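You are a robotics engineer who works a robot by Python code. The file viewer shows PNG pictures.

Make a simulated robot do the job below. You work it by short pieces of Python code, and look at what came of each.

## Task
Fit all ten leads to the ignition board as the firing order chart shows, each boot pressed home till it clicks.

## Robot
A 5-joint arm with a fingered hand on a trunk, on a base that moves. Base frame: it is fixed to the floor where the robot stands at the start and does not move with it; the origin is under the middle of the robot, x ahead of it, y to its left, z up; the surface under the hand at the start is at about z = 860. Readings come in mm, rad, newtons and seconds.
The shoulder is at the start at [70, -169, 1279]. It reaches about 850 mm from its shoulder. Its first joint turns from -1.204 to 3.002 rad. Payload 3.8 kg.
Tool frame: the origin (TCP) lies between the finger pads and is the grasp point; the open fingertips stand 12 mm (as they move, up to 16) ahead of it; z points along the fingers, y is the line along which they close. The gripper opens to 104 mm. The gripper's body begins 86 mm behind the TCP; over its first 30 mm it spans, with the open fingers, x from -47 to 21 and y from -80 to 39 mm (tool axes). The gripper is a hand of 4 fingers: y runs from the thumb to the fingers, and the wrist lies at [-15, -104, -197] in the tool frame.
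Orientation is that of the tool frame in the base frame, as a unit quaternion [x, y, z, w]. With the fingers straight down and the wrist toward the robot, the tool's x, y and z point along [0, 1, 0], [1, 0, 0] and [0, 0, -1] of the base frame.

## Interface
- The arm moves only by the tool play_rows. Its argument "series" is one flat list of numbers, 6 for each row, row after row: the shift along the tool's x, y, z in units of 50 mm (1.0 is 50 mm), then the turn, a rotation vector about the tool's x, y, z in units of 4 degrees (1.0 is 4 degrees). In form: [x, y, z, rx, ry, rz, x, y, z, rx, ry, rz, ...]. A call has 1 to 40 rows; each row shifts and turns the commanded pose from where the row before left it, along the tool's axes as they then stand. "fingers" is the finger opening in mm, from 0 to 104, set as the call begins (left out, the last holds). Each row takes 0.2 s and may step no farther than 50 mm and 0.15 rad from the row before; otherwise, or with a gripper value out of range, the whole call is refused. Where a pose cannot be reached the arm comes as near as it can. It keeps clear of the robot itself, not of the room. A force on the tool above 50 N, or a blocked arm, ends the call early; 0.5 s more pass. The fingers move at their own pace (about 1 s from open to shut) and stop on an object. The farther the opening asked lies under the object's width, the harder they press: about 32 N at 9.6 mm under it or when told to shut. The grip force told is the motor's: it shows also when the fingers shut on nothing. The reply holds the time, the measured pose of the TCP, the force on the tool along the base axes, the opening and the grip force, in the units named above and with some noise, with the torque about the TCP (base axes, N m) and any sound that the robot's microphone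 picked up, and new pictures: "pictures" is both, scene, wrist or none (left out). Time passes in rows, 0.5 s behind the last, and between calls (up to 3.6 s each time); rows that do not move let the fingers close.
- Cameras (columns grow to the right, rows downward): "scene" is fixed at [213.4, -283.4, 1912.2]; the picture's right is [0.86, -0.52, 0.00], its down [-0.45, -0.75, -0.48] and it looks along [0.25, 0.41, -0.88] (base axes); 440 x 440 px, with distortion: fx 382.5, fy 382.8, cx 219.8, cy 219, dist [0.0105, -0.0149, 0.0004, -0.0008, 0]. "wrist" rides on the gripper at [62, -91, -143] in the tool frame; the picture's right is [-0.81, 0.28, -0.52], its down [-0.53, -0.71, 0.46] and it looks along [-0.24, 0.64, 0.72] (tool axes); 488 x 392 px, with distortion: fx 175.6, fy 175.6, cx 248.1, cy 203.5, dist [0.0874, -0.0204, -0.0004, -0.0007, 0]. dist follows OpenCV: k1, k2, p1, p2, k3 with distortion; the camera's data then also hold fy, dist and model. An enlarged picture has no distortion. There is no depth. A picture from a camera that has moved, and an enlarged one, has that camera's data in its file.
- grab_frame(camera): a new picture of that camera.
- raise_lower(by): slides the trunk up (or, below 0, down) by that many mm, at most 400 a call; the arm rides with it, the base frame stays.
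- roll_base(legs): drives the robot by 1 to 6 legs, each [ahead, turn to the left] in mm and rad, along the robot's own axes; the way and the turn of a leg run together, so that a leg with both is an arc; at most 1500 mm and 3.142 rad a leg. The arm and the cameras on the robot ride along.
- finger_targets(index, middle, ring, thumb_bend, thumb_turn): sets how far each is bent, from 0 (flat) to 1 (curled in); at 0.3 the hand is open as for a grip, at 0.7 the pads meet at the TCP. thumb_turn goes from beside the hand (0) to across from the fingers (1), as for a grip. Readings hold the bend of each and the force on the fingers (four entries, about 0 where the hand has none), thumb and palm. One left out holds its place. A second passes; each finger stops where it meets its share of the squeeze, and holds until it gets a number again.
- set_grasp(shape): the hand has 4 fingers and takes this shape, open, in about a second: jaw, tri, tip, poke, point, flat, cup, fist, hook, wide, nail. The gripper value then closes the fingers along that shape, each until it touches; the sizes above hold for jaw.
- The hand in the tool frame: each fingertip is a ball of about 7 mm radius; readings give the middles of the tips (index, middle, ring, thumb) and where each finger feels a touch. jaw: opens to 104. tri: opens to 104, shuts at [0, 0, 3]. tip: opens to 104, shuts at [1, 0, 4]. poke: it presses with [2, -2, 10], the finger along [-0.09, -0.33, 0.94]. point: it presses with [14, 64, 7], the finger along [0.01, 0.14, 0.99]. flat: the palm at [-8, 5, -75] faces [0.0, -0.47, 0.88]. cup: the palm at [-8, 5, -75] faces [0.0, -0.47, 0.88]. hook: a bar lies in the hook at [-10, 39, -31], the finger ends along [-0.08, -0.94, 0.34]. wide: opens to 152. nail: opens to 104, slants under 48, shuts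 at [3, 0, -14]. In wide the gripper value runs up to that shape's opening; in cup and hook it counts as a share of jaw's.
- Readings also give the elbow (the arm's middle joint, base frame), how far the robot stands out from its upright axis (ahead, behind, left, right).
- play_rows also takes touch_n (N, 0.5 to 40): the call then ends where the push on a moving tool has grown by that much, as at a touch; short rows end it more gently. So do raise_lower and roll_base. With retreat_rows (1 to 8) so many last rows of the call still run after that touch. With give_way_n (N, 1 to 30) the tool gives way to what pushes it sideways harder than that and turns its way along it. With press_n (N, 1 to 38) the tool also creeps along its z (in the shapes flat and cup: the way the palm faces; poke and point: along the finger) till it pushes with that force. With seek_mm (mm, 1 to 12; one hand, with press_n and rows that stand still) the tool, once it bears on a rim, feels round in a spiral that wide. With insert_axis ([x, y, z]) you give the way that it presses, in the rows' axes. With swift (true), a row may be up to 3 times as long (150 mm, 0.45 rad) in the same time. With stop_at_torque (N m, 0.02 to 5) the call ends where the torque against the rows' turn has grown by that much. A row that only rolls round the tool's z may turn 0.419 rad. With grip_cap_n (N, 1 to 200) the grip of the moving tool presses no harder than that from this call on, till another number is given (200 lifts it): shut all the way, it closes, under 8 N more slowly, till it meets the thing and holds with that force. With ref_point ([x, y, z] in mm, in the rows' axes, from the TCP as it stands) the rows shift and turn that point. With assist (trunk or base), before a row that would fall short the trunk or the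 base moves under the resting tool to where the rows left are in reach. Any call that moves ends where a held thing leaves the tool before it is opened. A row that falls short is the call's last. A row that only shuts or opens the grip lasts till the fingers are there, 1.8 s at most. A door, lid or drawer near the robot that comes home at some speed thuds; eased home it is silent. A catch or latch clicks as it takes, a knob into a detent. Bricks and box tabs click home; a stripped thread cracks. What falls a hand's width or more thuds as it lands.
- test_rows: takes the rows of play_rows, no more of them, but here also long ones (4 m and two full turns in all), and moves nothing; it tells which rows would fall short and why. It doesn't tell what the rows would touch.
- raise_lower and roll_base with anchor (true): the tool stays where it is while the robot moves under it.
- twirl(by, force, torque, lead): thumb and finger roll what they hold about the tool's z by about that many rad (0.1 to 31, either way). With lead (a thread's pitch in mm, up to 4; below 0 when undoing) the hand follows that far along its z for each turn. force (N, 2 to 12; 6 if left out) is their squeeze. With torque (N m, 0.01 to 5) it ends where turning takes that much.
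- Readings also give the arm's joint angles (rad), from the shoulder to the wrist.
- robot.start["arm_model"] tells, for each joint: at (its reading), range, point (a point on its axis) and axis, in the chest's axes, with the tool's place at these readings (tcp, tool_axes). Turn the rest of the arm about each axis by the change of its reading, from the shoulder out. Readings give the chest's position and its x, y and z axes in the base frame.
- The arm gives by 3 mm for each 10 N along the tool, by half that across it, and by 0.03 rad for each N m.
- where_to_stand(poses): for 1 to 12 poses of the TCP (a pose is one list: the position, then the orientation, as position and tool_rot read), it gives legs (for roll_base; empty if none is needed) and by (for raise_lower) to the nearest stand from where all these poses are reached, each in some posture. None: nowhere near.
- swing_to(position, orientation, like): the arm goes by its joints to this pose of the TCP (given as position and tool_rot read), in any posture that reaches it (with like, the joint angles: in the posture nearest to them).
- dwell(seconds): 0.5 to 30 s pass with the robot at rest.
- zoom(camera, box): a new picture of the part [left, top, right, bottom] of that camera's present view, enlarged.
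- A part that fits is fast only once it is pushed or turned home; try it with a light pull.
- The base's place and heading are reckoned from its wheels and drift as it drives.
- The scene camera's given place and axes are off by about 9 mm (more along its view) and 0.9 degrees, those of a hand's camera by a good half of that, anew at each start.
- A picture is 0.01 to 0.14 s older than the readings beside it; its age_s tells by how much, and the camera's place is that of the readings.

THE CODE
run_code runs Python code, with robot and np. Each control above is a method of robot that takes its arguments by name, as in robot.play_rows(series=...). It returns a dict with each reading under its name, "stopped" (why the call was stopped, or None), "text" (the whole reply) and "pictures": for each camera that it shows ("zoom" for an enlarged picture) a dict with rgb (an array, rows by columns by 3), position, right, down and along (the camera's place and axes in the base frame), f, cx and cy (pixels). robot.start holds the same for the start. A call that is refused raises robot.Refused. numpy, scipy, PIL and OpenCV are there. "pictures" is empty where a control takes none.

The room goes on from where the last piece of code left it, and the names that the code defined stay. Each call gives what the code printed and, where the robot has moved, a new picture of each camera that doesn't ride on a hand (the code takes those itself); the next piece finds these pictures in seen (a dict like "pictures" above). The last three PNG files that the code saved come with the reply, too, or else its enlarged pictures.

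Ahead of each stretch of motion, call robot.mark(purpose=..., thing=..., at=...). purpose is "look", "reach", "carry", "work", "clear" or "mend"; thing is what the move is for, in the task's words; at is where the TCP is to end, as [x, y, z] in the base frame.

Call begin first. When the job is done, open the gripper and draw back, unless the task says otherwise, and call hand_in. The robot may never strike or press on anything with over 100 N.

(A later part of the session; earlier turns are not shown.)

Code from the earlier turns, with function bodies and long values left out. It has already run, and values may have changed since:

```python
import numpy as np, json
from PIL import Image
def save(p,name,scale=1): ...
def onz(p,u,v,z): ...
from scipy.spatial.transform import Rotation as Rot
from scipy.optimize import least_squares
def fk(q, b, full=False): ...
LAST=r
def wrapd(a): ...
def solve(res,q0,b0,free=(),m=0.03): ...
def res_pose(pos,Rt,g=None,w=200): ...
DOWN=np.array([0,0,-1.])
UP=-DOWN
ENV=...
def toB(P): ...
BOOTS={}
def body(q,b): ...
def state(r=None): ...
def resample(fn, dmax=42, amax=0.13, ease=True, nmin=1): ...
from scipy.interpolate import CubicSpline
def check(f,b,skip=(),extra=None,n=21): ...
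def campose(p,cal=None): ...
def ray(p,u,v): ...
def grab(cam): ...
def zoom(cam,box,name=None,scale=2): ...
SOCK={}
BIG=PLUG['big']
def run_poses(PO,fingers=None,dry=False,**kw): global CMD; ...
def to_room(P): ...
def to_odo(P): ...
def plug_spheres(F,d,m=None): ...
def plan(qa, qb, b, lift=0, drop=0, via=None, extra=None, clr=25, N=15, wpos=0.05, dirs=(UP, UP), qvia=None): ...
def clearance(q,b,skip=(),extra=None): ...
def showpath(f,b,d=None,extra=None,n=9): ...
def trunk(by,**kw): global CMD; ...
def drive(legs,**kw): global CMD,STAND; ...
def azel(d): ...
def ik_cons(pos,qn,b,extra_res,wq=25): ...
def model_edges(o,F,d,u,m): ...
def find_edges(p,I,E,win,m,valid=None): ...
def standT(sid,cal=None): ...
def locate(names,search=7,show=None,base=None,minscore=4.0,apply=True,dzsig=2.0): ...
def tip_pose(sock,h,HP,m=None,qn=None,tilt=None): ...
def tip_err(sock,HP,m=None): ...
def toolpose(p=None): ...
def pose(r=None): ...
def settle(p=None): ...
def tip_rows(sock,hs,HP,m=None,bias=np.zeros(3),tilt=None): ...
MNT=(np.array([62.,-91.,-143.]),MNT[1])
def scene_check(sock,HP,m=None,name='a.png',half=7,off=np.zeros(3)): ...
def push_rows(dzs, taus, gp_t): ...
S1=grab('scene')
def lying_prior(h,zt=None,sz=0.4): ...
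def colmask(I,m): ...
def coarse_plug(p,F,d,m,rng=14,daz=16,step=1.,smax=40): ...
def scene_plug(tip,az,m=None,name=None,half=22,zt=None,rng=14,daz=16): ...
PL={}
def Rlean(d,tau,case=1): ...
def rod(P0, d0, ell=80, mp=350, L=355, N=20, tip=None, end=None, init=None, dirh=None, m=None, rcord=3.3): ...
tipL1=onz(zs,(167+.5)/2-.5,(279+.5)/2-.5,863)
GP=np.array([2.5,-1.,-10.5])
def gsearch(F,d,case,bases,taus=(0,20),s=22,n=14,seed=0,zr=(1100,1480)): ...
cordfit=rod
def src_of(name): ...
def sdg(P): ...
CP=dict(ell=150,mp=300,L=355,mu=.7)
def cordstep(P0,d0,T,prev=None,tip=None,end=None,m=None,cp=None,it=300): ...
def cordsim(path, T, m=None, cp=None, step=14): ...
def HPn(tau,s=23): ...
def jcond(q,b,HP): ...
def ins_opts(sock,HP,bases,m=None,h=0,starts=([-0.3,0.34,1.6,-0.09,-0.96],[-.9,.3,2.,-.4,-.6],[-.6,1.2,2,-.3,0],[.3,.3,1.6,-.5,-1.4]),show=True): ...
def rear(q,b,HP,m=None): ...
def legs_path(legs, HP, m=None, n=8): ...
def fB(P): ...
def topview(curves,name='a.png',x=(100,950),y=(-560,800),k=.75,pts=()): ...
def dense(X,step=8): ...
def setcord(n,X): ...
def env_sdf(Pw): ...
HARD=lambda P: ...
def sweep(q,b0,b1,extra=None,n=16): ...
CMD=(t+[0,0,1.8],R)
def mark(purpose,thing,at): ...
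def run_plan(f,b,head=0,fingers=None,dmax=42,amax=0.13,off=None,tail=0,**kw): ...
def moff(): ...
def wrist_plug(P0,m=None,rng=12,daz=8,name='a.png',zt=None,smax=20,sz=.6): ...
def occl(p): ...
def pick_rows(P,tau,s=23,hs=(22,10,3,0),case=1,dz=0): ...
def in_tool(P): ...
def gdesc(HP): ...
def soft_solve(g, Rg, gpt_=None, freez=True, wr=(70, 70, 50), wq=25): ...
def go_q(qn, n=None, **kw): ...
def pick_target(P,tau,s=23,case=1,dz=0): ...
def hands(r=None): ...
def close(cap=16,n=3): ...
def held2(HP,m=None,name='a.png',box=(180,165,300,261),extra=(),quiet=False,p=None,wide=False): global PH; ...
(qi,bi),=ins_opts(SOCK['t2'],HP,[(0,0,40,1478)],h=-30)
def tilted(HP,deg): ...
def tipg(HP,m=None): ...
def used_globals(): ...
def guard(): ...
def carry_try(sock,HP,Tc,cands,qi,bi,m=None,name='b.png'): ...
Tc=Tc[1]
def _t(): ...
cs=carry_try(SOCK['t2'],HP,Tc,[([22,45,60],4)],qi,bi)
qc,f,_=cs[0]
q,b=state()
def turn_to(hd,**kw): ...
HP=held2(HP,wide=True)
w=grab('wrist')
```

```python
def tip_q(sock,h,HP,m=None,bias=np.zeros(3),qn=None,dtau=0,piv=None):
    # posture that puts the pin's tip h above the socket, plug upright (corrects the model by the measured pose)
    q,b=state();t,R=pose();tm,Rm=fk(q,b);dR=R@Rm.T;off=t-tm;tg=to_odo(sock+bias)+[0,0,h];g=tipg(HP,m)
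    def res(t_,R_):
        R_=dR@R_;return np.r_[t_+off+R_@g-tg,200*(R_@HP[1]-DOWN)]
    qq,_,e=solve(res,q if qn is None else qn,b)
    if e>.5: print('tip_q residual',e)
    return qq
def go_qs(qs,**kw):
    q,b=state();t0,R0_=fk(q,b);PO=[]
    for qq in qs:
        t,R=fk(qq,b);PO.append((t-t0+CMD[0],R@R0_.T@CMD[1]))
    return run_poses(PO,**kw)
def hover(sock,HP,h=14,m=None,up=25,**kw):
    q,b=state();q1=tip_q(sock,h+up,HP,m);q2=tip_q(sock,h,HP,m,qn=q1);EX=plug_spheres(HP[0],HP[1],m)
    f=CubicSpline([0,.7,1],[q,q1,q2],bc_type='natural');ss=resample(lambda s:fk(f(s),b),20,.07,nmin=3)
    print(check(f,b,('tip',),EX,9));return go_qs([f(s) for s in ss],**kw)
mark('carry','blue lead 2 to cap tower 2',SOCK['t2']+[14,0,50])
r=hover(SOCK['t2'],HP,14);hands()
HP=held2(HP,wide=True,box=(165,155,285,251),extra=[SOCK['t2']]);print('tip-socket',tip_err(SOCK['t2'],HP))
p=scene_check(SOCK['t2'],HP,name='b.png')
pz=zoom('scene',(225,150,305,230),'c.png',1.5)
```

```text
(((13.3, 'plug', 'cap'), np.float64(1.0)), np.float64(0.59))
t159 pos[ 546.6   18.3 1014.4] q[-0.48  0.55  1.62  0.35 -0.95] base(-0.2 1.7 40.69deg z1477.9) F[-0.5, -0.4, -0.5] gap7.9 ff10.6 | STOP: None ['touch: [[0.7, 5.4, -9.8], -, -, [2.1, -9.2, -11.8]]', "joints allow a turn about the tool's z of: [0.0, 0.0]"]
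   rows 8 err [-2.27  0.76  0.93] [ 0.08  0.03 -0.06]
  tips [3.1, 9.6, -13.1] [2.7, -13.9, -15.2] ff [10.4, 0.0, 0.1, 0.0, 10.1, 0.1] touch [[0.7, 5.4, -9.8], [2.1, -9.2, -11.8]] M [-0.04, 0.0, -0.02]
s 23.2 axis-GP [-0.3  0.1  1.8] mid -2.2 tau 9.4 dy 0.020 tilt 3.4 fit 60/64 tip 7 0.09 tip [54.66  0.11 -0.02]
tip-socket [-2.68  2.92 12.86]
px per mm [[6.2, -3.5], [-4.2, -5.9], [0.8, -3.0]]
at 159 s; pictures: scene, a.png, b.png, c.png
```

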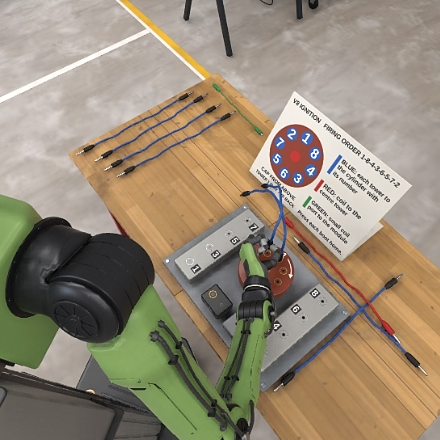

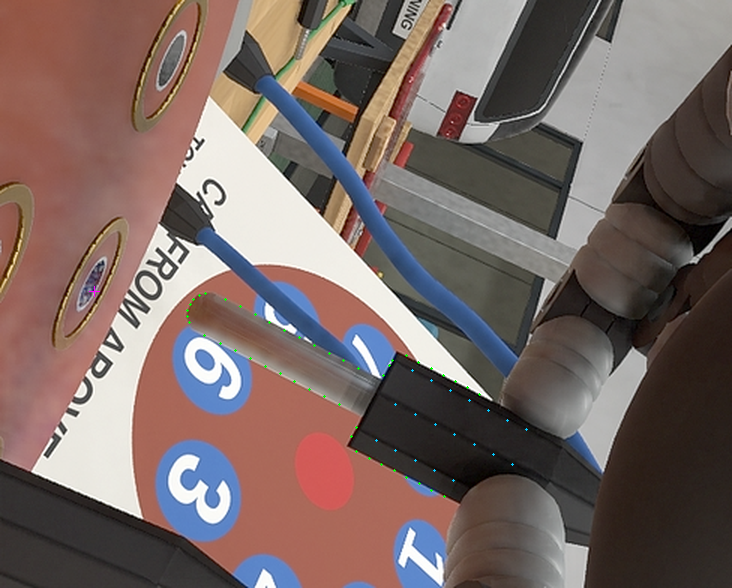

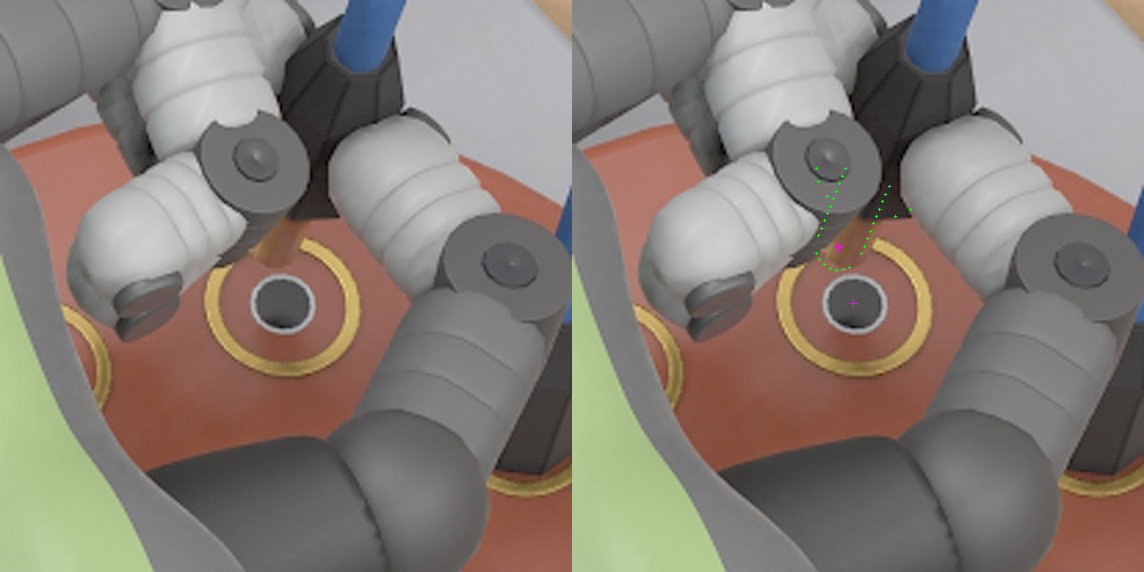

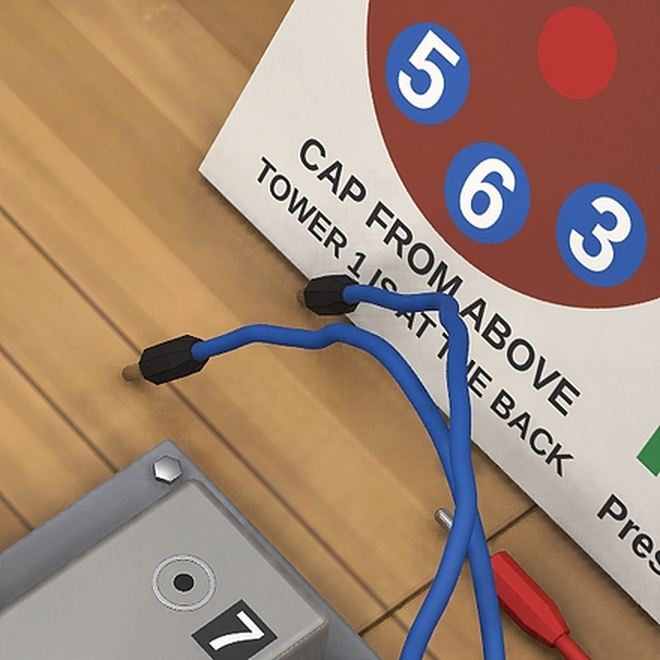

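```python
def truth(HP,k=1.2):
    v=HP[0]-MNT[0];return (HP[0]+k*v/np.linalg.norm(v),HP[1],HP[2])
def feed(sock,HP,hs=(8,4,2,0,-2,-4,-6.5,-9,-12),m=None,bias=np.zeros(3),**kw):
    H=truth(HP);qs=[];qq=None
    for h in hs: qq=tip_q(sock,h,H,m,bias,qq);qs.append(qq)
    print('clear',clearance(qq,state()[1],('tip',)))
    kw.setdefault('touch_n',4);r=go_qs(qs,**kw);hands();settle();print('tip-socket',tip_err(sock,H,m));return r
mark('work','blue lead 2 into cap tower 2',SOCK['t2']+[14,0,40])
r=feed(SOCK['t2'],HP)
z=zoom('wrist',(165,155,285,251),'a.png',1.5)
```

```text
clear (14.3, 'thenar', 'cap')
t161 pos[546.5  17.3 990.4] q[-0.44  0.47  1.53  0.37 -1.06] base(-0.7 2.2 40.69deg z1478.0) F[-0.3, 0.1, 1.5] gap8.0 ff10.9 | STOP: None ['touch: [[1.3, 5.3, -10.8], -, -, [1.7, -8.4, -11.8]]', "joints allow a turn about the tool's z of: [0.0, 0.0]"]
   rows 9 err [-2.24  1.53  1.59] [-0.05 -0.25 -0.19]
  tips [3.1, 9.6, -13.1] [2.7, -13.9, -15.2] ff [11.0, 0.0, 0.1, 0.0, 10.1, 0.0] touch [[1.3, 5.3, -10.8], [1.7, -8.4, -11.8]] M [-0.03, 0.05, 0.02]
tip-socket [  1.55  -0.79 -10.45]
at 161 s; pictures: scene, a.png
```

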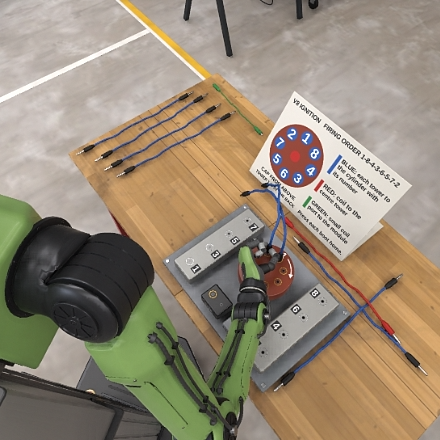

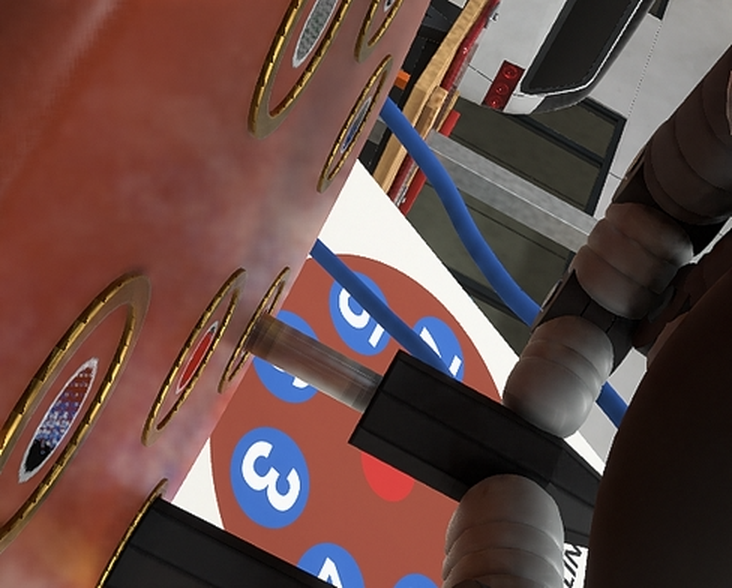

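```python
def axis_pt(HP):
    H=truth(HP);s=(H[0]-GP)@H[1];return H[0]-H[1]*s,s
def grip_qs(sock,HP,hs,taus,centre=True):
    # postures that put the held point of the boot's axis hs above the socket, hand pitched by taus
    c,s=axis_pt(HP);q,b=state();t,R=pose();tm,Rm=fk(q,b);dR=R@Rm.T;off=t-tm;qs=[];qq=q;g0=t+R@c;so=to_odo(sock)
    for h,tau in zip(hs,taus):
        tg=np.r_[so[:2] if centre else g0[:2],so[2]+h];v=np.array([np.cos(np.radians(tau)),HP[1][1],np.sin(np.radians(tau))]);v/=np.linalg.norm(v)
        qq,_,e=solve(lambda t_,R_:np.r_[t_+off+dR@R_@c-tg,200*(dR@R_@v-DOWN)],qq,b);qs.append(qq)
    return qs
def grip_h(sock,HP):
    t,R=pose();return to_room(t+R@axis_pt(HP)[0])-sock
def tau_of(HP): return np.degrees(np.arctan2(HP[1][2],HP[1][0]))
def deepen(sock,HP,tau=19,left=8,n=5,**kw):
    c,s=axis_pt(HP);h0=grip_h(sock,HP)[2];t0=tau_of(HP);qs=grip_qs(sock,HP,np.linspace(h0,s+left,n+1)[1:],np.linspace(t0,max(tau,t0),n+1)[1:])
    print('clear',clearance(qs[-1],state()[1],('tip',)));r=go_qs(qs,**kw);hands();settle();print('grip pt',grip_h(sock,HP),'s %.1f'%s);return r
def press(sock,HP,tau=19,over=6.5,cap=21,tn=21,step=1.5):
    c,s=axis_pt(HP);h0=grip_h(sock,HP)[2];n=int(np.ceil((h0-s+over)/step));tau=max(tau,tau_of(HP));hs=np.linspace(h0,s-over,n+1)[1:]
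    qs=grip_qs(sock,HP,hs,[tau]*n,False);r=go_qs(qs,touch_n=tn,fingers=0,grip_cap_n=cap);hands();settle();print('grip pt',grip_h(sock,HP),'s %.1f'%s);return r
r=deepen(SOCK['t2'],HP,touch_n=9)
z=zoom('wrist',(195,180,295,260),'a.png',1.2)
```

```text
clear (13.0, 'thenar', 'cap')
t162 pos[546.5  17.5 978.1] q[-0.45  0.47  1.63  0.13 -0.94] base(-0.2 0.7 40.69deg z1477.7) F[2.4, -0.1, 6.4] gap7.7 ff15.2 | STOP: None ['touch: [[-0.5, 5.5, -7.8], -, -, [1.0, -9.3, -12.1]]', "joints allow a turn about the tool's z of: [0.0, 0.0]"]
   rows 5 err [-1.12  1.5   2.22] [-0.25 -0.2   0.  ]
  tips [3.2, 10.9, -12.0] [0.4, -13.5, -15.0] ff [13.8, 0.0, 0.1, 0.0, 14.4, 0.1] touch [[-0.5, 5.5, -7.8], [1.0, -9.3, -12.1]] M [0.0, 0.04, 0.03]
grip pt [-0.65  1.14 33.27] s 23.1
at 163 s; pictures: scene, a.png
```

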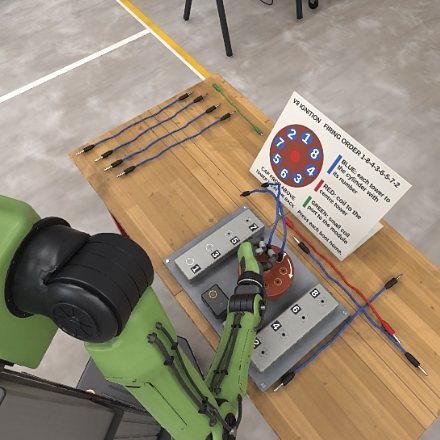

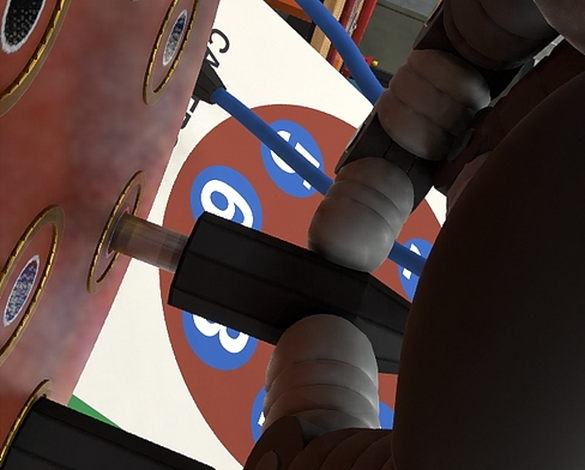

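```python
r=press(SOCK['t2'],HP,over=6,tn=18)
z=zoom('wrist',(195,180,295,260),'a.png',1.2)
```

```text
t165 pos[545.2  18.9 969.5] q[-0.42  0.44  1.58  0.17 -0.97] base(-2.8 -1.4 40.68deg z1478.0) F[1.1, -4.7, 20.4] gap7.1 ff20.6 | STOP: None ['touch: [[3.1, 6.3, -8.5], -, -, [-4.4, -9.0, -9.9]]', "joints allow a turn about the tool's z of: [0.0, 0.0]"]
   rows 11 err [-2.45  3.06  9.8 ] [-0.71 -0.81  0.18]
  tips [4.9, 10.5, -13.1] [-2.1, -14.8, -15.3] ff [18.3, 0.0, 0.1, 0.0, 23.8, 0.0] touch [[3.1, 6.3, -8.5], [-4.4, -9.0, -9.9]] M [0.12, 0.2, 0.05]
grip pt [-1.    2.36 21.88] s 23.1
at 165 s; pictures: scene, a.png
```

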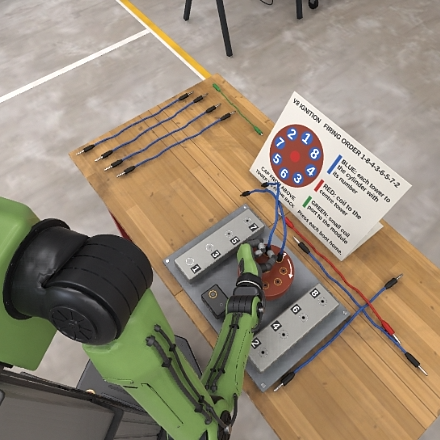

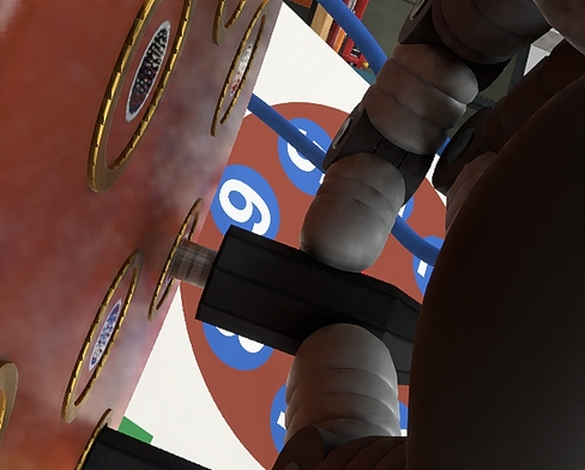

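```python
def shift_qs(HP,dvs,taus):
    c,s=axis_pt(HP);q,b=state();t,R=pose();tm,Rm=fk(q,b);dR=R@Rm.T;off=t-tm;qs=[];qq=q;g0=t+R@c
    for dv,tau in zip(dvs,taus):
        v=R.T@DOWN;v=Rot.from_rotvec([0,np.arctan2(v[2],v[0])-np.radians(tau),0]).apply(v)
        qq,_,e=solve(lambda t_,R_:np.r_[t_+off+dR@R_@c-g0-dv,200*(dR@R_@v-DOWN)],qq,b);qs.append(qq)
    return qs
qs=shift_qs(HP,[np.array(v) for v in([0,-1.2,1.2],[0,-2.5,2])],[21,23])
r=go_qs(qs+[qs[-1]]*2);hands();settle();print(grip_h(SOCK['t2'],HP))
z=zoom('wrist',(195,180,295,260),'a.png',1.2)
```

```text
t166 pos[547.1  17.6 967.8] q[-0.43  0.46  1.63  0.05 -0.89] base(-1.1 1.1 40.73deg z1478.7) F[0.3, 2.5, 9.1] gap6.8 ff21.1 | STOP: None ['mean force: [1.1, 2.47, 9.87]', 'touch: [[5.0, 6.1, -6.6], -, -, [-3.5, -8.8, -11.5]]', "joints allow a turn about the tool's z of: [0.0, 0.0]"]
   rows 4 err [-0.52  4.55  6.74] [-0.57 -0.48  0.42]
  tips [4.7, 11.2, -12.8] [-2.1, -14.8, -15.3] ff [20.8, 0.0, 0.1, 0.0, 19.3, 0.1] touch [[5.0, 6.1, -6.6], [-3.5, -8.8, -11.5]] M [0.09, 0.04, -0.02]
[-0.27  0.06 23.13]
at 166 s; pictures: scene, a.png
```

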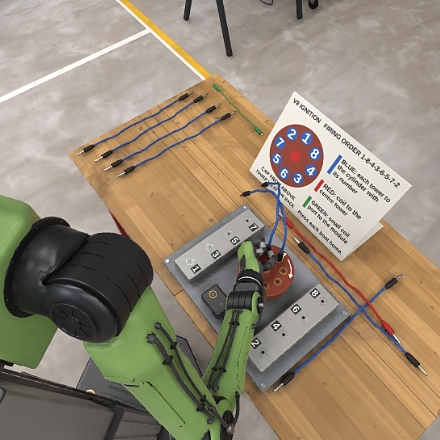

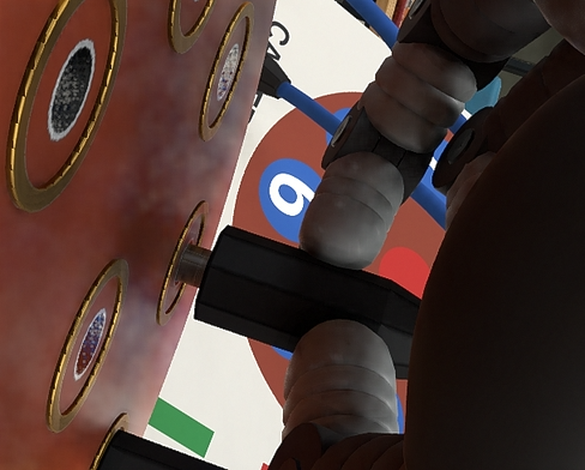

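```python
qs=shift_qs(HP,[np.array([0,-1.,-10])*s for s in np.arange(1,8)/7],[23]*7)
r=go_qs(qs,touch_n=14);hands();settle();print(grip_h(SOCK['t2'],HP))
z=zoom('wrist',(195,180,295,260),'a.png',1.2)
```

```text
t168 pos[546.1  16.  963.1] q[-0.42  0.44  1.6   0.07 -0.9 ] base(-3.1 0.7 40.68deg z1478.6) F[1.2, -0.4, 21.2] gap6.8 ff21.3 | STOP: None ['touch: [[4.6, 7.1, -9.0], -, -, [-2.9, -8.6, -9.2]]', "joints allow a turn about the tool's z of: [0.0, 0.0]", 'heard: snap']
   rows 7 err [-1.53  4.01 12.01] [-0.64 -0.67  0.47]
  tips [3.8, 11.2, -12.5] [-2.1, -14.8, -15.3] ff [20.7, 0.0, 0.1, 0.0, 21.3, 0.0] touch [[4.6, 7.1, -9.0], [-2.9, -8.6, -9.2]] M [0.14, 0.16, -0.04]
[-1.11  1.45 16.45]
at 168 s; pictures: scene, a.png
```

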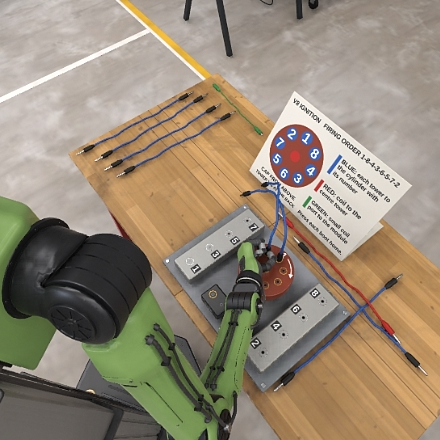

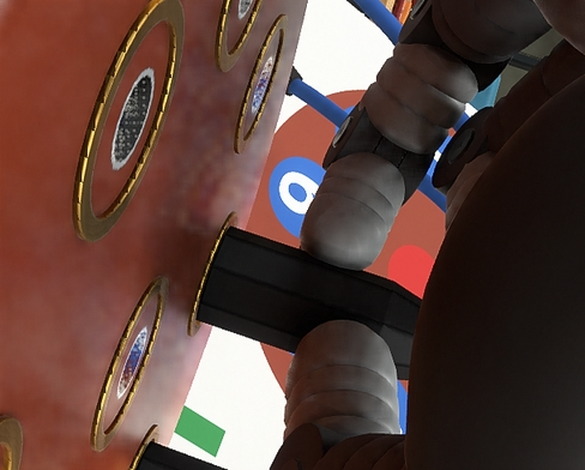

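```python
def fz(): return np.array(LAST.get('mean force',LAST['wrist_force']))
def pull(HP,thing,N=4):
    t,R=pose();v=R.T@DOWN;tau=np.degrees(np.arctan2(v[2],v[0]));k=(fz()[2]+N)*np.array([.03,.13,.5])
    qs=shift_qs(HP,[k*s for s in(.35,.7,.9,1)],[tau]*4);mark('work','light pull on '+thing,t+[0,0,2])
    r=go_qs(qs+[qs[-1]]*2);t1,_=settle();print('moved',t1-t);return r
r=pull(HP,'the boot in cap tower 2');BOOTS['t2']=SOCK['t2']
z=zoom('wrist',(195,180,295,260),'a.png',1)
pz=zoom('scene',(225,165,315,255),'b.png',1.5)
print('b7R A');gsearch(*PL['b7R'][:2],1,[(0,0),(25,-200),(55,-400)],taus=(10,30),n=14)
print('redL A');o_red=gsearch(*PL['redL'][:2],1,[(0,0)],taus=(25,32),n=14)
print([onz(S1,*uv,860).round() for uv in((432,440),(440,432),(440,293),(300,440))])
```

```text
t169 pos[547.   16.7 963.4] q[-0.43  0.45  1.63  0.04 -0.89] base(0.7 0.4 40.71deg z1477.5) F[-0.3, 3.4, -3.8] gap6.9 ff20.2 | STOP: None ['mean force: [-1.47, 3.12, -3.75]', 'touch: [[8.0, 6.3, -6.6], -, -, [-1.8, -9.2, -10.5]]', "joints allow a turn about the tool's z of: [0.0, 0.0]"]
   rows 6 err [-1.38  1.37 -0.29] [-0.08  0.18  0.29]
moved [ 0.37 -1.65 -0.05]
b7R A
(0, 0) tau 10 e 24.6 rot [-1. -2. 32.] [ 0.91  1.34  0.28 -1.83  2.11] hd 53 z 1073 (38.3, 'palm', 'table')
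(0, 0) tau 30 e 12.1 rot [-0. -1. 16.] [ 0.77  1.39  0.29 -1.85  2.52] hd 57 z 1044 (22.3, 'palm', 'table')
(25, -200) tau 10 e 5.2 rot [-0. -1.  7.] [ 1.12  0.92  0.09 -1.95  2.83] hd 49 z 1190 (39.6, 'palm', 'table')
(25, -200) tau 30 e 15.9 rot [ 1.  1. 20.] [ 0.65  0.8   0.56 -1.95  2.94] hd 49 z 1259 (24.7, 'palm', 'table')
(55, -400) tau 10 e 17.3 rot [ 1.  1. 24.] [ 1.04  0.57  0.09 -1.83  2.94] hd 51 z 1292 (40.8, 'palm', 'table')
(55, -400) tau 30 e 3.5 rot [ 0. -0.  5.] [ 1.    0.71  0.09 -1.95 -2.89] hd 60 z 1253 (22.8, 'palm', 'table')
redL A
[array([ 633., -558.,  860.]), array([ 662., -555.,  860.]), array([ 920., -307.,  860.]), array([ 362., -396.,  860.])]
at 169 s; pictures: scene, a.png, b.png
```

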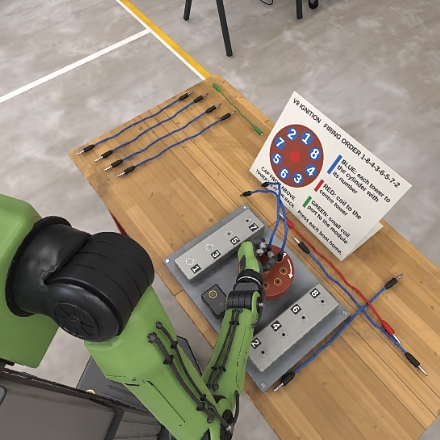

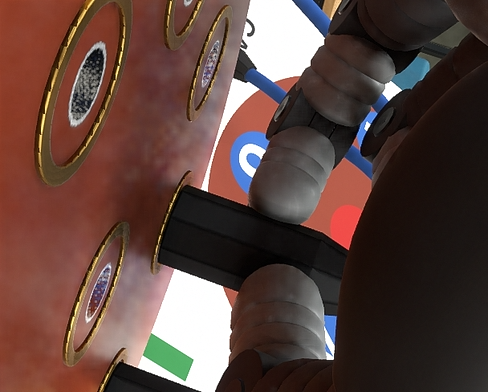

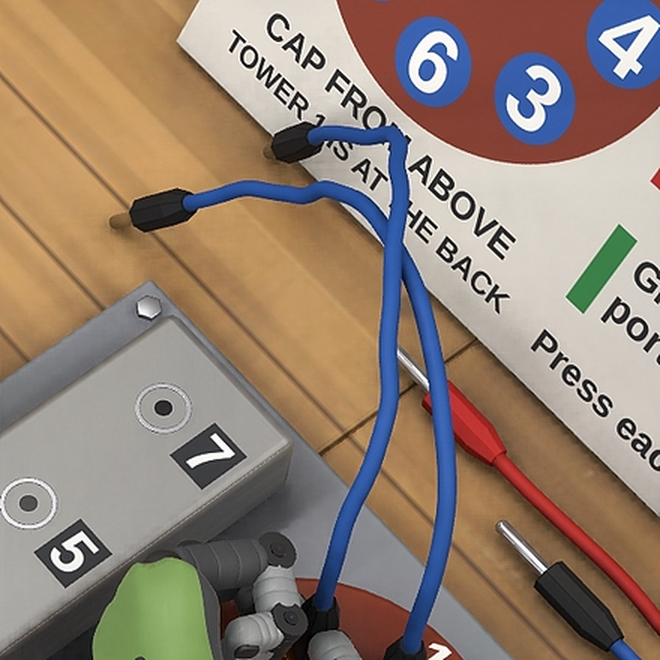

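```python
def rays_of(p,uv):
    uv=np.array(uv,float);uv=dense(np.c_[uv,0*uv[:,0]],2)[:,:2];o=campose(p)[0];return o,np.array([ray(p,*x)[1] for x in uv])
def trace(P0,p,uv,tip=None,end=None,m=None,cp=None,init=None):
    # cord that matches the picture line uv
    m=m or BIG;cp=cp or CP;X,T=cordfit(P0,UP,cp['ell'],cp['mp'],L=cp['L'],N=16,tip=tip,end=end,init=init,m=m);o,D=rays_of(p,uv);D/=np.linalg.norm(D,axis=1)[:,None]
    N=16;ds=cp['L']/N;seg=np.r_[np.full(N,ds),m['L']/2,m['L']/2,m['pin']]
    def nodes(x):
        T=x.reshape(-1,3);T=T/np.linalg.norm(T,axis=1)[:,None];return T,P0+np.cumsum(np.vstack([T[:N],T[N],T[N],T[N]])*seg[:,None],0)
    x=T.ravel()
    for it in range(4):
        V=nodes(x)[1][:N]-o;cr=np.linalg.norm(np.cross(V[:,None],D[None]),axis=2);j=cr.argmin(1);w=((j>0)&(j<len(D)-1))*1.
        def f(x):
            T,X=nodes(x);e=(X[-1]-tip) if end is None else np.r_[X[N-1]-end[0],30*(T[N]-end[1])]
            return np.r_[25*np.diff(np.vstack([UP,T]),axis=0).ravel(),(np.cross(X[:N]-o,D[j])*w[:,None]).ravel()*.5,e*2,np.linalg.norm(x.reshape(-1,3),axis=1)-1]
        x=least_squares(f,x,max_nfev=25).x
    T,X=nodes(x);print('top %.0f end dir'%X[:,2].max(),np.round(azel(T[-1])),'rms %.1f'%np.sqrt((cr.min(1)**2*w).sum()/w.sum()));return np.vstack([P0,X]),T
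sc=lambda L,k=1.5:(np.array(L,float)+.5)/k-.5
tipL2=onz(pz,*sc([268,153]),863);print(tipL2)
X1,_=trace(SOCK['t1']+[0,0,40],pz,sc([(412,650),(435,570),(448,490),(440,380),(420,290),(380,220),(325,190),(250,188),(190,203)]),tip=tipL1);setcord('L1',X1)
X2,_=trace(SOCK['t2']+[0,0,40],pz,sc([(325,600),(345,515),(375,465),(390,400),(390,300),(398,200),(396,140),(360,133),(312,134)]),tip=tipL2);setcord('L2',X2)
print(X1[::2].round().astype(int).tolist());print(X2[::2].round().astype(int).tolist())
pa=zoom('scene',(238,160,262,184));pb=zoom('scene',(330,250,354,274));pc=zoom('scene',(284,82,308,106));pd=zoom('scene',(398,172,422,196))
Image.fromarray(np.hstack([x['rgb'] for x in(pa,pb,pc,pd)])).save('a.png')
```

```text
[685.17 254.03 863.  ]
top 1064 end dir [ 78. -62.] rms 3.2
top 1065 end dir [ 58. -62.] rms 3.8
[[555, -13, 987], [569, 2, 1026], [588, 31, 1052], [603, 71, 1064], [607, 115, 1057], [601, 152, 1034], [596, 181, 1001], [595, 205, 964], [598, 227, 925], [602, 245, 890]]
[[537, 18, 987], [552, 28, 1027], [577, 52, 1055], [604, 85, 1065], [626, 123, 1058], [639, 157, 1034], [647, 185, 1001], [657, 207, 964], [668, 226, 925], [678, 242, 890]]
at 169 s; pictures: a.png
```

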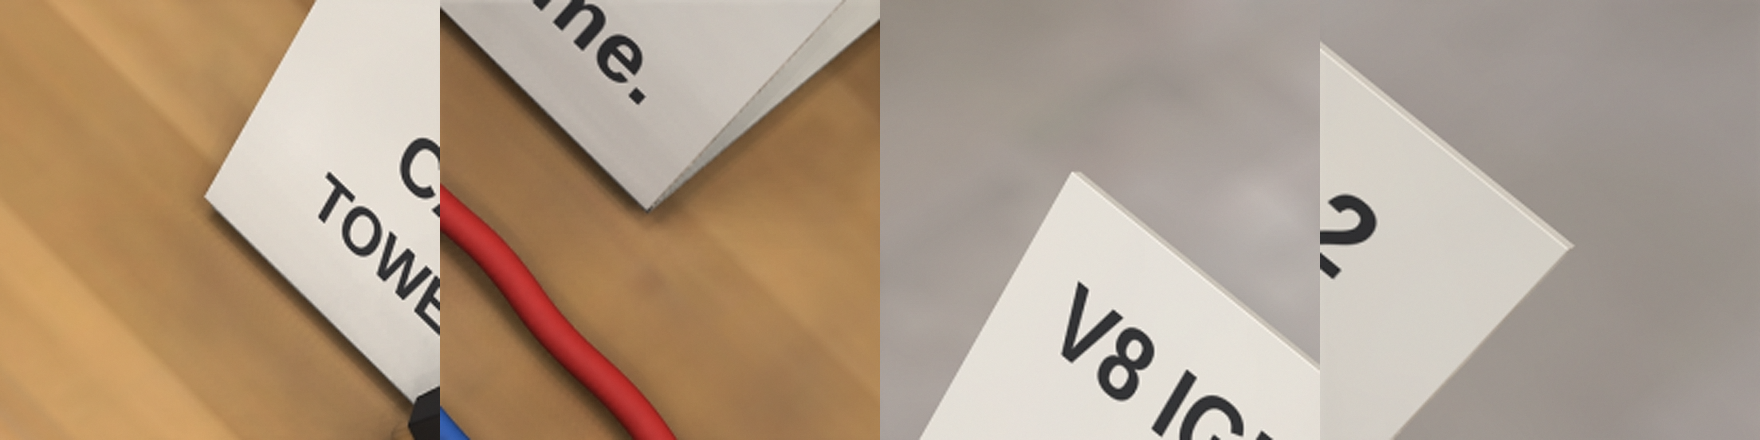

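```python
def _t():
    A=onz(pa,205,197,862);B_=onz(pb,207,210,862);e=(B_-A)/np.linalg.norm(B_-A);print(toB(A),toB(B_),np.linalg.norm(B_-A))
    out=[]
    for p_,uv,C in((pc,(193,172),A),(pd,(249,247),B_)):
        o,d=ray(p_,*uv);X=o+d*((C-o)@e)/(d@e);print(toB(X),np.linalg.norm(X-C));out.append(X)
    return A,B_,out
CH=_t()
def named_clear(q,b,skip=(),extra=None,top=4):
    s,nm=body(q,b)
    if extra is not None: t,R=fk(q,b);s=np.vstack([s,np.c_[extra[:,:3]@R.T+t,extra[:,3]]]);nm=nm+['plug']*len(extra)
    o=env_sdf(to_room(s[:,:3]));keep=np.array([n not in skip for n in nm]);L=[]
    for k,v in o.items():
        d=np.where(keep,v-s[:,3],1e9);i=d.argmin();L.append((round(float(d[i])),nm[i],k))
    return sorted(L)[:top]
def pick_opts(P,tau,zs,case=1,s=23,starts=([-0.8,1.2,1.8,0,1.6],[0,0.3,1.8,-1.0,0.4],[-0.2,0.9,1.7,-1.5,1.2],[0.3,0.8,1.2,-1.5,-0.5],[.5,.8,.8,-1.3,2]),hds=(0,40,80,120),bxy=(0,0)):
    Rg=Rlean(P[1]*[1,1,0],tau,case);g=P[0]-P[1]*s;out=[]
    for z in zs:
        got=[]
        for hd in hds:
            for q0 in starts:
                q_,b_,e=solve(res_pose(g,Rg,GP),q0,[*bxy,np.radians(hd),z],[2],m=.06)
                if e<2 and all(np.abs(q_-x).max()>.15 for x in got):
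                    got.append(q_);out.append((q_,b_));print(len(out)-1,'z',z,'hd %.0f'%wrapd(np.degrees(b_[2])),q_,fk(q_,b_,True)[2][2].round(),named_clear(q_,b_,('tip',)))
    return out
for tau in(25,32): print(tau);o_red=pick_opts(PL['redL'],tau,(1478,1400,1320,1240))
```

```text
[[257.16 320.81 862.  ]] [[258.79 -99.43 862.  ]] 420.24035971630053
[[ 406.89  321.39 1122.35]] 300.3314152466608
[[ 405.72  -98.86 1126.17]] 302.27589084066597
25
0 z 1478 hd 80 [-0.38  0.79  0.66  0.14  1.91] [ 405.  -61. 1244.] [(-31, 'wrist', 'cordL1'), (-9, 'wrist', 'boott1'), (-3, 'finger', 'chart'), (2, 'wrist', 'cordL2')]
1 z 1400 hd 74 [-0.62  1.    1.2  -0.16  2.11] [ 433. -141. 1234.] [(-29, 'fore', 'cordL1'), (-9, 'wrist', 'boott1'), (-3, 'finger', 'chart'), (2, 'fore', 'cordL2')]
2 z 1320 hd 67 [-0.78  1.31  1.5  -0.31  2.36] [ 468. -171. 1237.] [(-29, 'fore', 'cordL1'), (-8, 'wrist', 'boott1'), (-3, 'finger', 'chart'), (2, 'fore', 'cordL2')]
3 z 1240 hd 57 [-0.89  1.73  1.7  -0.39  2.67] [ 493. -168. 1251.] [(-29, 'fore', 'cordL1'), (-5, 'wrist', 'boott1'), (-3, 'finger', 'chart'), (1, 'wrist', 'cordL2')]
32
0 z 1478 hd 80 [-0.28  0.75  0.43  0.39  1.91] [ 401.  -37. 1231.] [(-17, 'wrist', 'cordL1'), (-15, 'wrist', 'boott1'), (-3, 'finger', 'chart'), (4, 'curl', 'table')]
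1 z 1400 hd 71 [-0.53  0.95  1.12 -0.02  2.07] [ 419. -150. 1214.] [(-15, 'wrist', 'cordL1'), (-14, 'wrist', 'boott1'), (-3, 'finger', 'chart'), (4, 'curl', 'table')]
2 z 1320 hd 65 [-0.67  1.21  1.45 -0.2   2.28] [ 447. -192. 1207.] [(-14, 'fore', 'cordL1'), (-11, 'wrist', 'boott1'), (-3, 'finger', 'chart'), (4, 'curl', 'table')]
3 z 1240 hd 57 [-0.76  1.54  1.66 -0.3   2.54] [ 473. -206. 1213.] [(-14, 'fore', 'cordL1'), (-8, 'wrist', 'boott1'), (-3, 'finger', 'chart'), (4, 'curl', 'table')]
at 169 s; pictures: none, as the robot has not moved
```

```python
def prep_pick(P,tau,z,q0,hd0,s=23,case=1,hover=40,lift=35,via=None,show=True,ztravel=None):
    settle();q,b=state();t,R=pose();g,Rg=pick_target(P,tau,s,case)
    qg,bg,e=solve(res_pose(g,Rg,GP),q0,[b[0],b[1],np.radians(hd0),z],[2]);bh=bg.copy();bh[3]+=hover;bu=bg.copy();bu[3]=b[3]
    print('hd %.1f'%np.degrees(bg[2]),qg,'e %.1f'%e,named_clear(qg,bg,('tip',)))
    f=plan(q,qg,b,lift=lift,dirs=(-R[:,2],UP),via=via)
    if show: showpath(f,b,None,None,7)
    print(sweep(qg,b,bu,n=25),sweep(qg,bu,bh));return f,qg,bg,bh
f,qg,bg,bh=prep_pick(PL['L3'],20,1250,[-0.86,1.68,1.85,0,1.93],100)
for hd in(42,46,50): 
    (qi,bi),=ins_opts(SOCK['t7'],HPn(18),[(0,0,hd,1478)],h=-30);print('   ',named_clear(qi,bi))
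```

```text
hd 105.8 [-0.85  1.66  1.56  0.18  2.01] e 0.0 [(13, 'curl', 'table'), (195, 'elbow', 'cordL1'), (204, 'elbow', 'cordL2'), (234, 'wrist', 'plate')]
0.00 [533.  14. 966.]  [-0.43  0.45  1.63  0.04 -0.89] (3.8, 'thenar', 'cap')
0.17 [504.   9. 984.]  [-0.53  0.52  1.76  0.03 -0.66] (24.1, 'tip', 'boott2')
0.33 [ 505.   -7. 1003.]  [-0.6   0.68  1.81  0.05 -0.27] (25.6, 'tip', 'boott2')
0.50 [ 522.  -29. 1024.]  [-0.65  0.92  1.8   0.09  0.22] (24.3, 'tip', 'cordL2')
0.67 [ 553.  -54. 1048.]  [-0.69  1.18  1.75  0.12  0.79] (28.4, 'tip', 'cordL1')
0.83 [ 589.  -77. 1074.]  [-0.76  1.42  1.66  0.15  1.39] (68.1, 'tip', 'cordL1')
1.00 [ 629.  -91. 1099.]  [-0.85  1.66  1.56  0.18  2.01] (116.9, 'tip', 'cordL1')
((23.3, 'tip', 'cordL2'), np.float64(0.29)) ((42.6, 'tip', 'table'), np.float64(1.0))
b [0. 0.] hd 42 z 1478 [-0.5   0.42  1.63  0.22 -1.  ] zaz 10 sv 66 elbow [ 167. -264. 1192.] (2.7, 'thenar', 'cap')
    [(3, 'thenar', 'cap'), (15, 'cam', 'mod'), (22, 'tip', 'boott2'), (26, 'cam', 'coil')]
b [0. 0.] hd 46 z 1478 [-0.56  0.53  1.58  0.34 -0.92] zaz 18 sv 64 elbow [ 203. -280. 1214.] (2.7, 'thenar', 'cap')
    [(3, 'thenar', 'cap'), (15, 'cam', 'mod'), (19, 'tip', 'boott2'), (27, 'tip', 'cordL2')]
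b [0. 0.] hd 50 z 1478 [-0.61  0.62  1.52  0.48 -0.86] zaz 26 sv 64 elbow [ 240. -286. 1236.] (2.7, 'thenar', 'cap')
    [(3, 'thenar', 'cap'), (16, 'tip', 'boott2'), (20, 'cam', 'mod'), (23, 'cam', 'bankR')]
at 169 s; pictures: none, as the robot has not moved
```

```python
def go_pick(f,bg,bh,thing0,thing1,P,opening=30):
    q,b=state();mark('clear',thing0,fk(f(1),b)[0]);run_plan(f,b,head=1,fingers=opening,off=moff())
    mark('reach',thing1,fk(f(1),bg)[0]);dh=wrapd(np.degrees(bg[2]-state()[1][2]))
    if abs(dh)>1.5: drive([[0,np.radians(dh*1.015)]])
    trunk(bh[3]-state()[1][3])
def descend(P,tau,s=23,m=None,case=1,dz=0,zt=None):
    m=m or BIG;P=(np.r_[P[0][:2],(ENV['table'] if zt is None else zt)+m['h']],P[1],P[2]);tg=pick_target(P,tau,s,case,dz)
    qn,d_=soft_solve(*tg);go_q(qn);settle();qn,d_=soft_solve(*tg);trunk(d_);settle();print('dead reckoning',gdesc(in_tool(P)));return P
f,qg,bg,bh=prep_pick(PL['L3'],22,1236,[-0.86,1.68,1.85,0,1.93],100,show=False)
go_pick(f,bg,bh,'blue lead 2, boot in tower 2','blue lead 3, near boot',PL['L3'])
P2=wrist_plug(PL['L3'])
```

```text
hd 104.5 [-0.83  1.69  1.56  0.22  2.05] e 0.0 [(11, 'curl', 'table'), (187, 'elbow', 'cordL1'), (196, 'elbow', 'cordL2'), (232, 'fore', 'bankL')]
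((36.4, 'tip', 'cordL2'), np.float64(0.25)) ((42.5, 'tip', 'table'), np.float64(1.0))
t175 pos[ 630.7  -73.3 1099. ] q[-0.83  1.69  1.56  0.22  2.04] base(0.8 0.0 40.69deg z1477.7) F[-0.3, -0.9, 0.2] gap30.3 ff0.0 | STOP: None ["joints allow a turn about the tool's z of: [0.0, 0.0]"]
   rows 18 err [-0.06  0.73  0.72] [ 0.02 -0.11 -0.23]
t178 pos[ 337.1  538.1 1097.6] q[-0.83  1.69  1.56  0.22  2.05] base(1.3 1.0 105.50deg z1478.3) F[-0.4, -0.4, -0.1] gap30.3 ff0.0 | STOP: None 
t181 pos[337.  540.2 894.9] q[-0.83  1.69  1.56  0.22  2.05] base(0.2 2.6 105.46deg z1274.5) F[-0.2, -0.7, -0.7] gap30.3 ff0.0 | STOP: None 
face [323.27 529.23 867.59] az -174.4 el 0.0 score 0.35 fit 35/38 0.10 moved [ 4.57 -1.77  0.14] u [-0.01  0.06  1.  ]
at 181 s; pictures: scene, a.png
```

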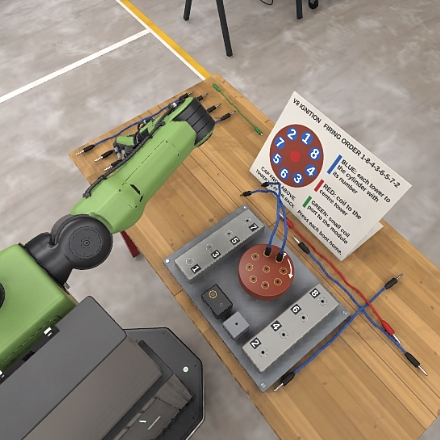

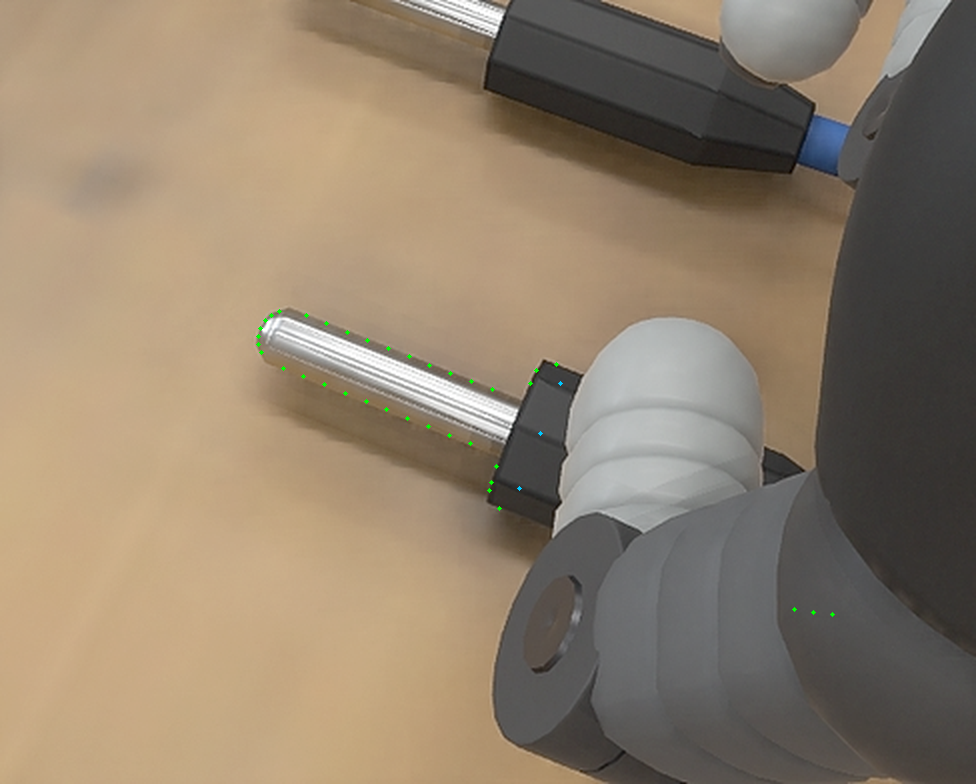

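```python
def descend(P,tau,s=23,m=None,case=1,dz=0,zt=None,opening=25):
    m=m or BIG;P=(np.r_[P[0][:2],(ENV['table'] if zt is None else zt)+m['h']],P[1],P[2]);tg=pick_target(P,tau,s,case,dz)
    qn,d_=soft_solve(*tg);go_q(qn,fingers=opening);settle();qn,d_=soft_solve(*tg);trunk(d_);settle();print('dead reckoning',gdesc(in_tool(P)));return P
P2=descend(P2,22,dz=.3)
P3=wrist_plug(P2,rng=2,daz=0);print(gdesc(in_tool(P3)))
```

```text
soft: dq [-0.   -0.05 -0.02 -0.   -0.02] dz -28.4 pos err [-0.  0.  0.] rot err [-0.02 -0.01 -0.  ]
t181 pos[351.5 530.4 885. ] q[-0.84  1.64  1.54  0.22  2.03] base(1.8 1.7 105.46deg z1275.8) F[-0.3, -0.2, -0.3] gap26.1 ff0.1 | STOP: None ["joints allow a turn about the tool's z of: [0.0, 0.0]"]
   rows 1 err [ 2.03 -2.28  1.85] [ 0.06 -0.01  0.03]
soft: dq [ 0.  0.  0. -0. -0.] dz -28.7 pos err [0. 0. 0.] rot err [-0.  0.  0.]
t182 pos[349.9 531.2 855.3] q[-0.84  1.64  1.54  0.21  2.03] base(0.2 1.8 105.46deg z1246.9) F[0.3, 1.0, -0.3] gap24.9 ff0.0 | STOP: None 
dead reckoning s 23.7 axis-GP [-0.   0.8  0. ] mid 0.9 tau 22.0 dy -0.004
face [324.33 528.44 867.93] az -174.4 el -0.3 score 0.98 fit 64/64 0.09 moved [ 1.07 -0.79  0.53] u [-0.01  0.05  1.  ]
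s 22.8 axis-GP [ 0.2 -0.1 -0.6] mid 0.9 tau 22.3 dy -0.005
at 182 s; pictures: scene, a.png
```

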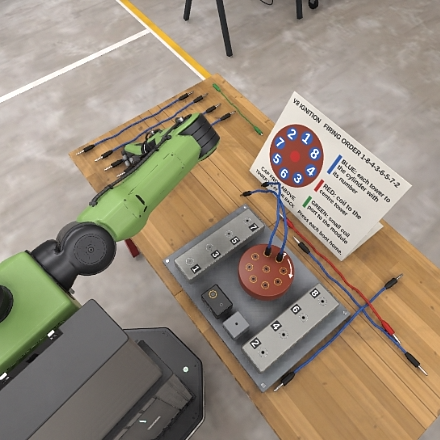

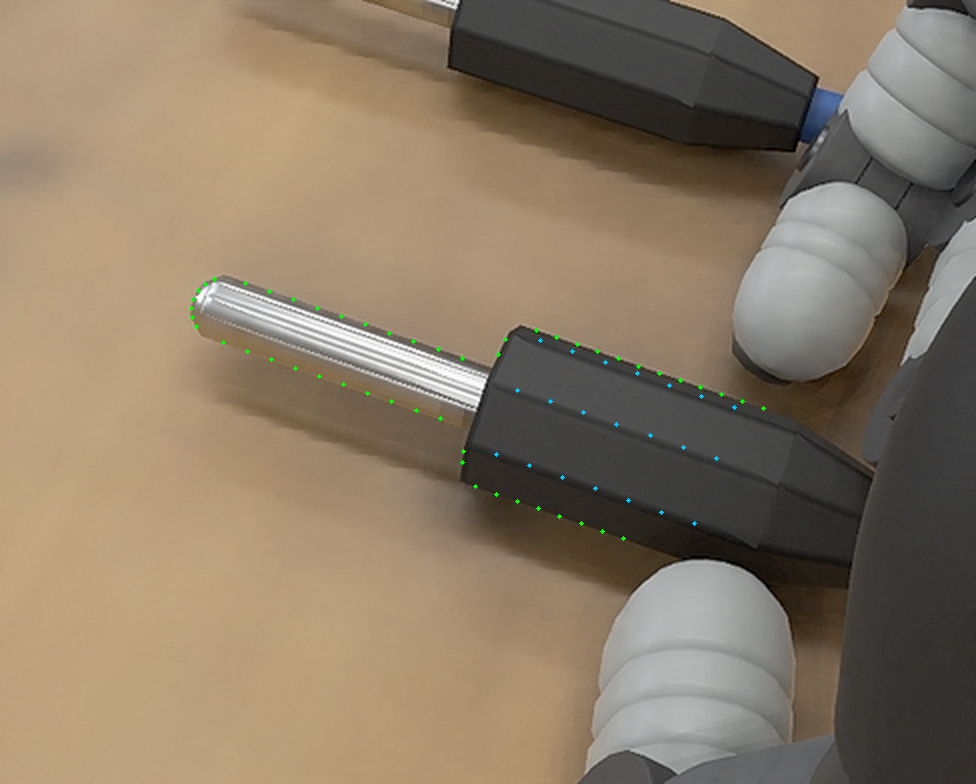

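```python
HP=in_tool(P3);r=close(16,4);HP=held2(HP)
if r['finger_force']>7 and 6<r['finger_gap']<11:
    mark('carry','blue lead 3 to cap tower 7',SOCK['t7']+[14,0,18])
    r=trunk(1478-state()[1][3]);hands();HP=held2(HP,wide=True)
    q,b=state();Tc=cordsim([(PL['L3'][0]-40*PL['L3'][1],-PL['L3'][1]),rear(q,b,HP)],np.tile(-PL['L3'][1],(17,1)))[-1][1]
    (qi,bi),=ins_opts(SOCK['t7'],HP,[(0,0,47,1478)],h=-30)
    cs=carry_try(SOCK['t7'],HP,Tc,[([-5,25,60],-6),([0,25,60],-2),([0,25,45],2)],qi,bi)
```

```text
t184 pos[350.2 531.  854.9] q[-0.84  1.64  1.54  0.21  2.03] base(0.4 1.9 105.46deg z1246.9) F[0.1, 0.3, -0.3] gap9.3 ff15.6 | STOP: None ['mean force: [0.01, 0.13, 0.27]', 'touch: [[2.2, 7.3, -12.1], -, -, [3.0, -7.8, -13.4]]', "joints allow a turn about the tool's z of: [0.0, 0.0]"]
  tips [3.1, 10.8, -14.1] [3.1, -13.6, -15.5] ff [13.8, 0.1, 0.0, 0.0, 13.8, 0.1] touch [[2.2, 7.3, -12.1], [3.0, -7.8, -13.4]] M [0.02, 0.03, 0.02]
s 22.8 axis-GP [ 1.  -0.5 -2.2] mid -1.4 tau 23.0 dy 0.003 tilt 89.0 fit 65/65 tip 7 0.09 tip [52.01 -1.34  7.89]
t187 pos[ 351.6  530.2 1087.2] q[-0.84  1.64  1.54  0.21  2.02] base(-0.5 -0.1 105.46deg z1478.3) F[-1.0, 0.8, -0.4] gap9.3 ff15.6 | STOP: None ['touch: [[1.2, 7.0, -12.1], -, -, [3.1, -8.1, -13.5]]']
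  tips [3.1, 10.8, -14.1] [3.1, -13.6, -15.5] ff [13.9, 0.0, 0.1, 0.0, 13.6, 0.0] touch [[1.2, 7.0, -12.1], [3.1, -8.1, -13.5]] M [-0.01, -0.01, -0.04]
s 22.5 axis-GP [ 0.7 -0.4 -1.8] mid -1.4 tau 20.3 dy 0.004 tilt 91.6 fit 63/65 tip 7 0.09 tip [52.39 -1.17  5.94]
b [0. 0.] hd 47 z 1478 [-0.57  0.56  1.6   0.31 -0.87] zaz 19 sv 64 elbow [ 214. -284. 1221.] (4.5, 'thenar', 'cap')
[-5, 25, 60] -6 [-0.69  0.84  1.8   0.42 -0.79] tail [[711, 557, 859], [455, 542, 862], [394, 287, 862], [394, 286, 860], [393, 288, 859]] [113. -59.] (43.4, 'tip', 'cordL2')
[0, 25, 60] -2 [-0.68  0.88  1.83  0.32 -0.71] tail [[711, 557, 859], [457, 560, 862], [447, 306, 862], [447, 304, 861], [446, 307, 859]] [102. -58.] (38.4, 'tip', 'cordL2')
[0, 25, 45] 2 [-0.66  0.8   1.87  0.16 -0.69] tail [[711, 557, 859], [479, 565, 862], [494, 334, 862], [495, 325, 861], [495, 326, 859]] [ 92. -52.] (31.0, 'tip', 'cordL2')
at 188 s; pictures: scene, a.png, b.png
```

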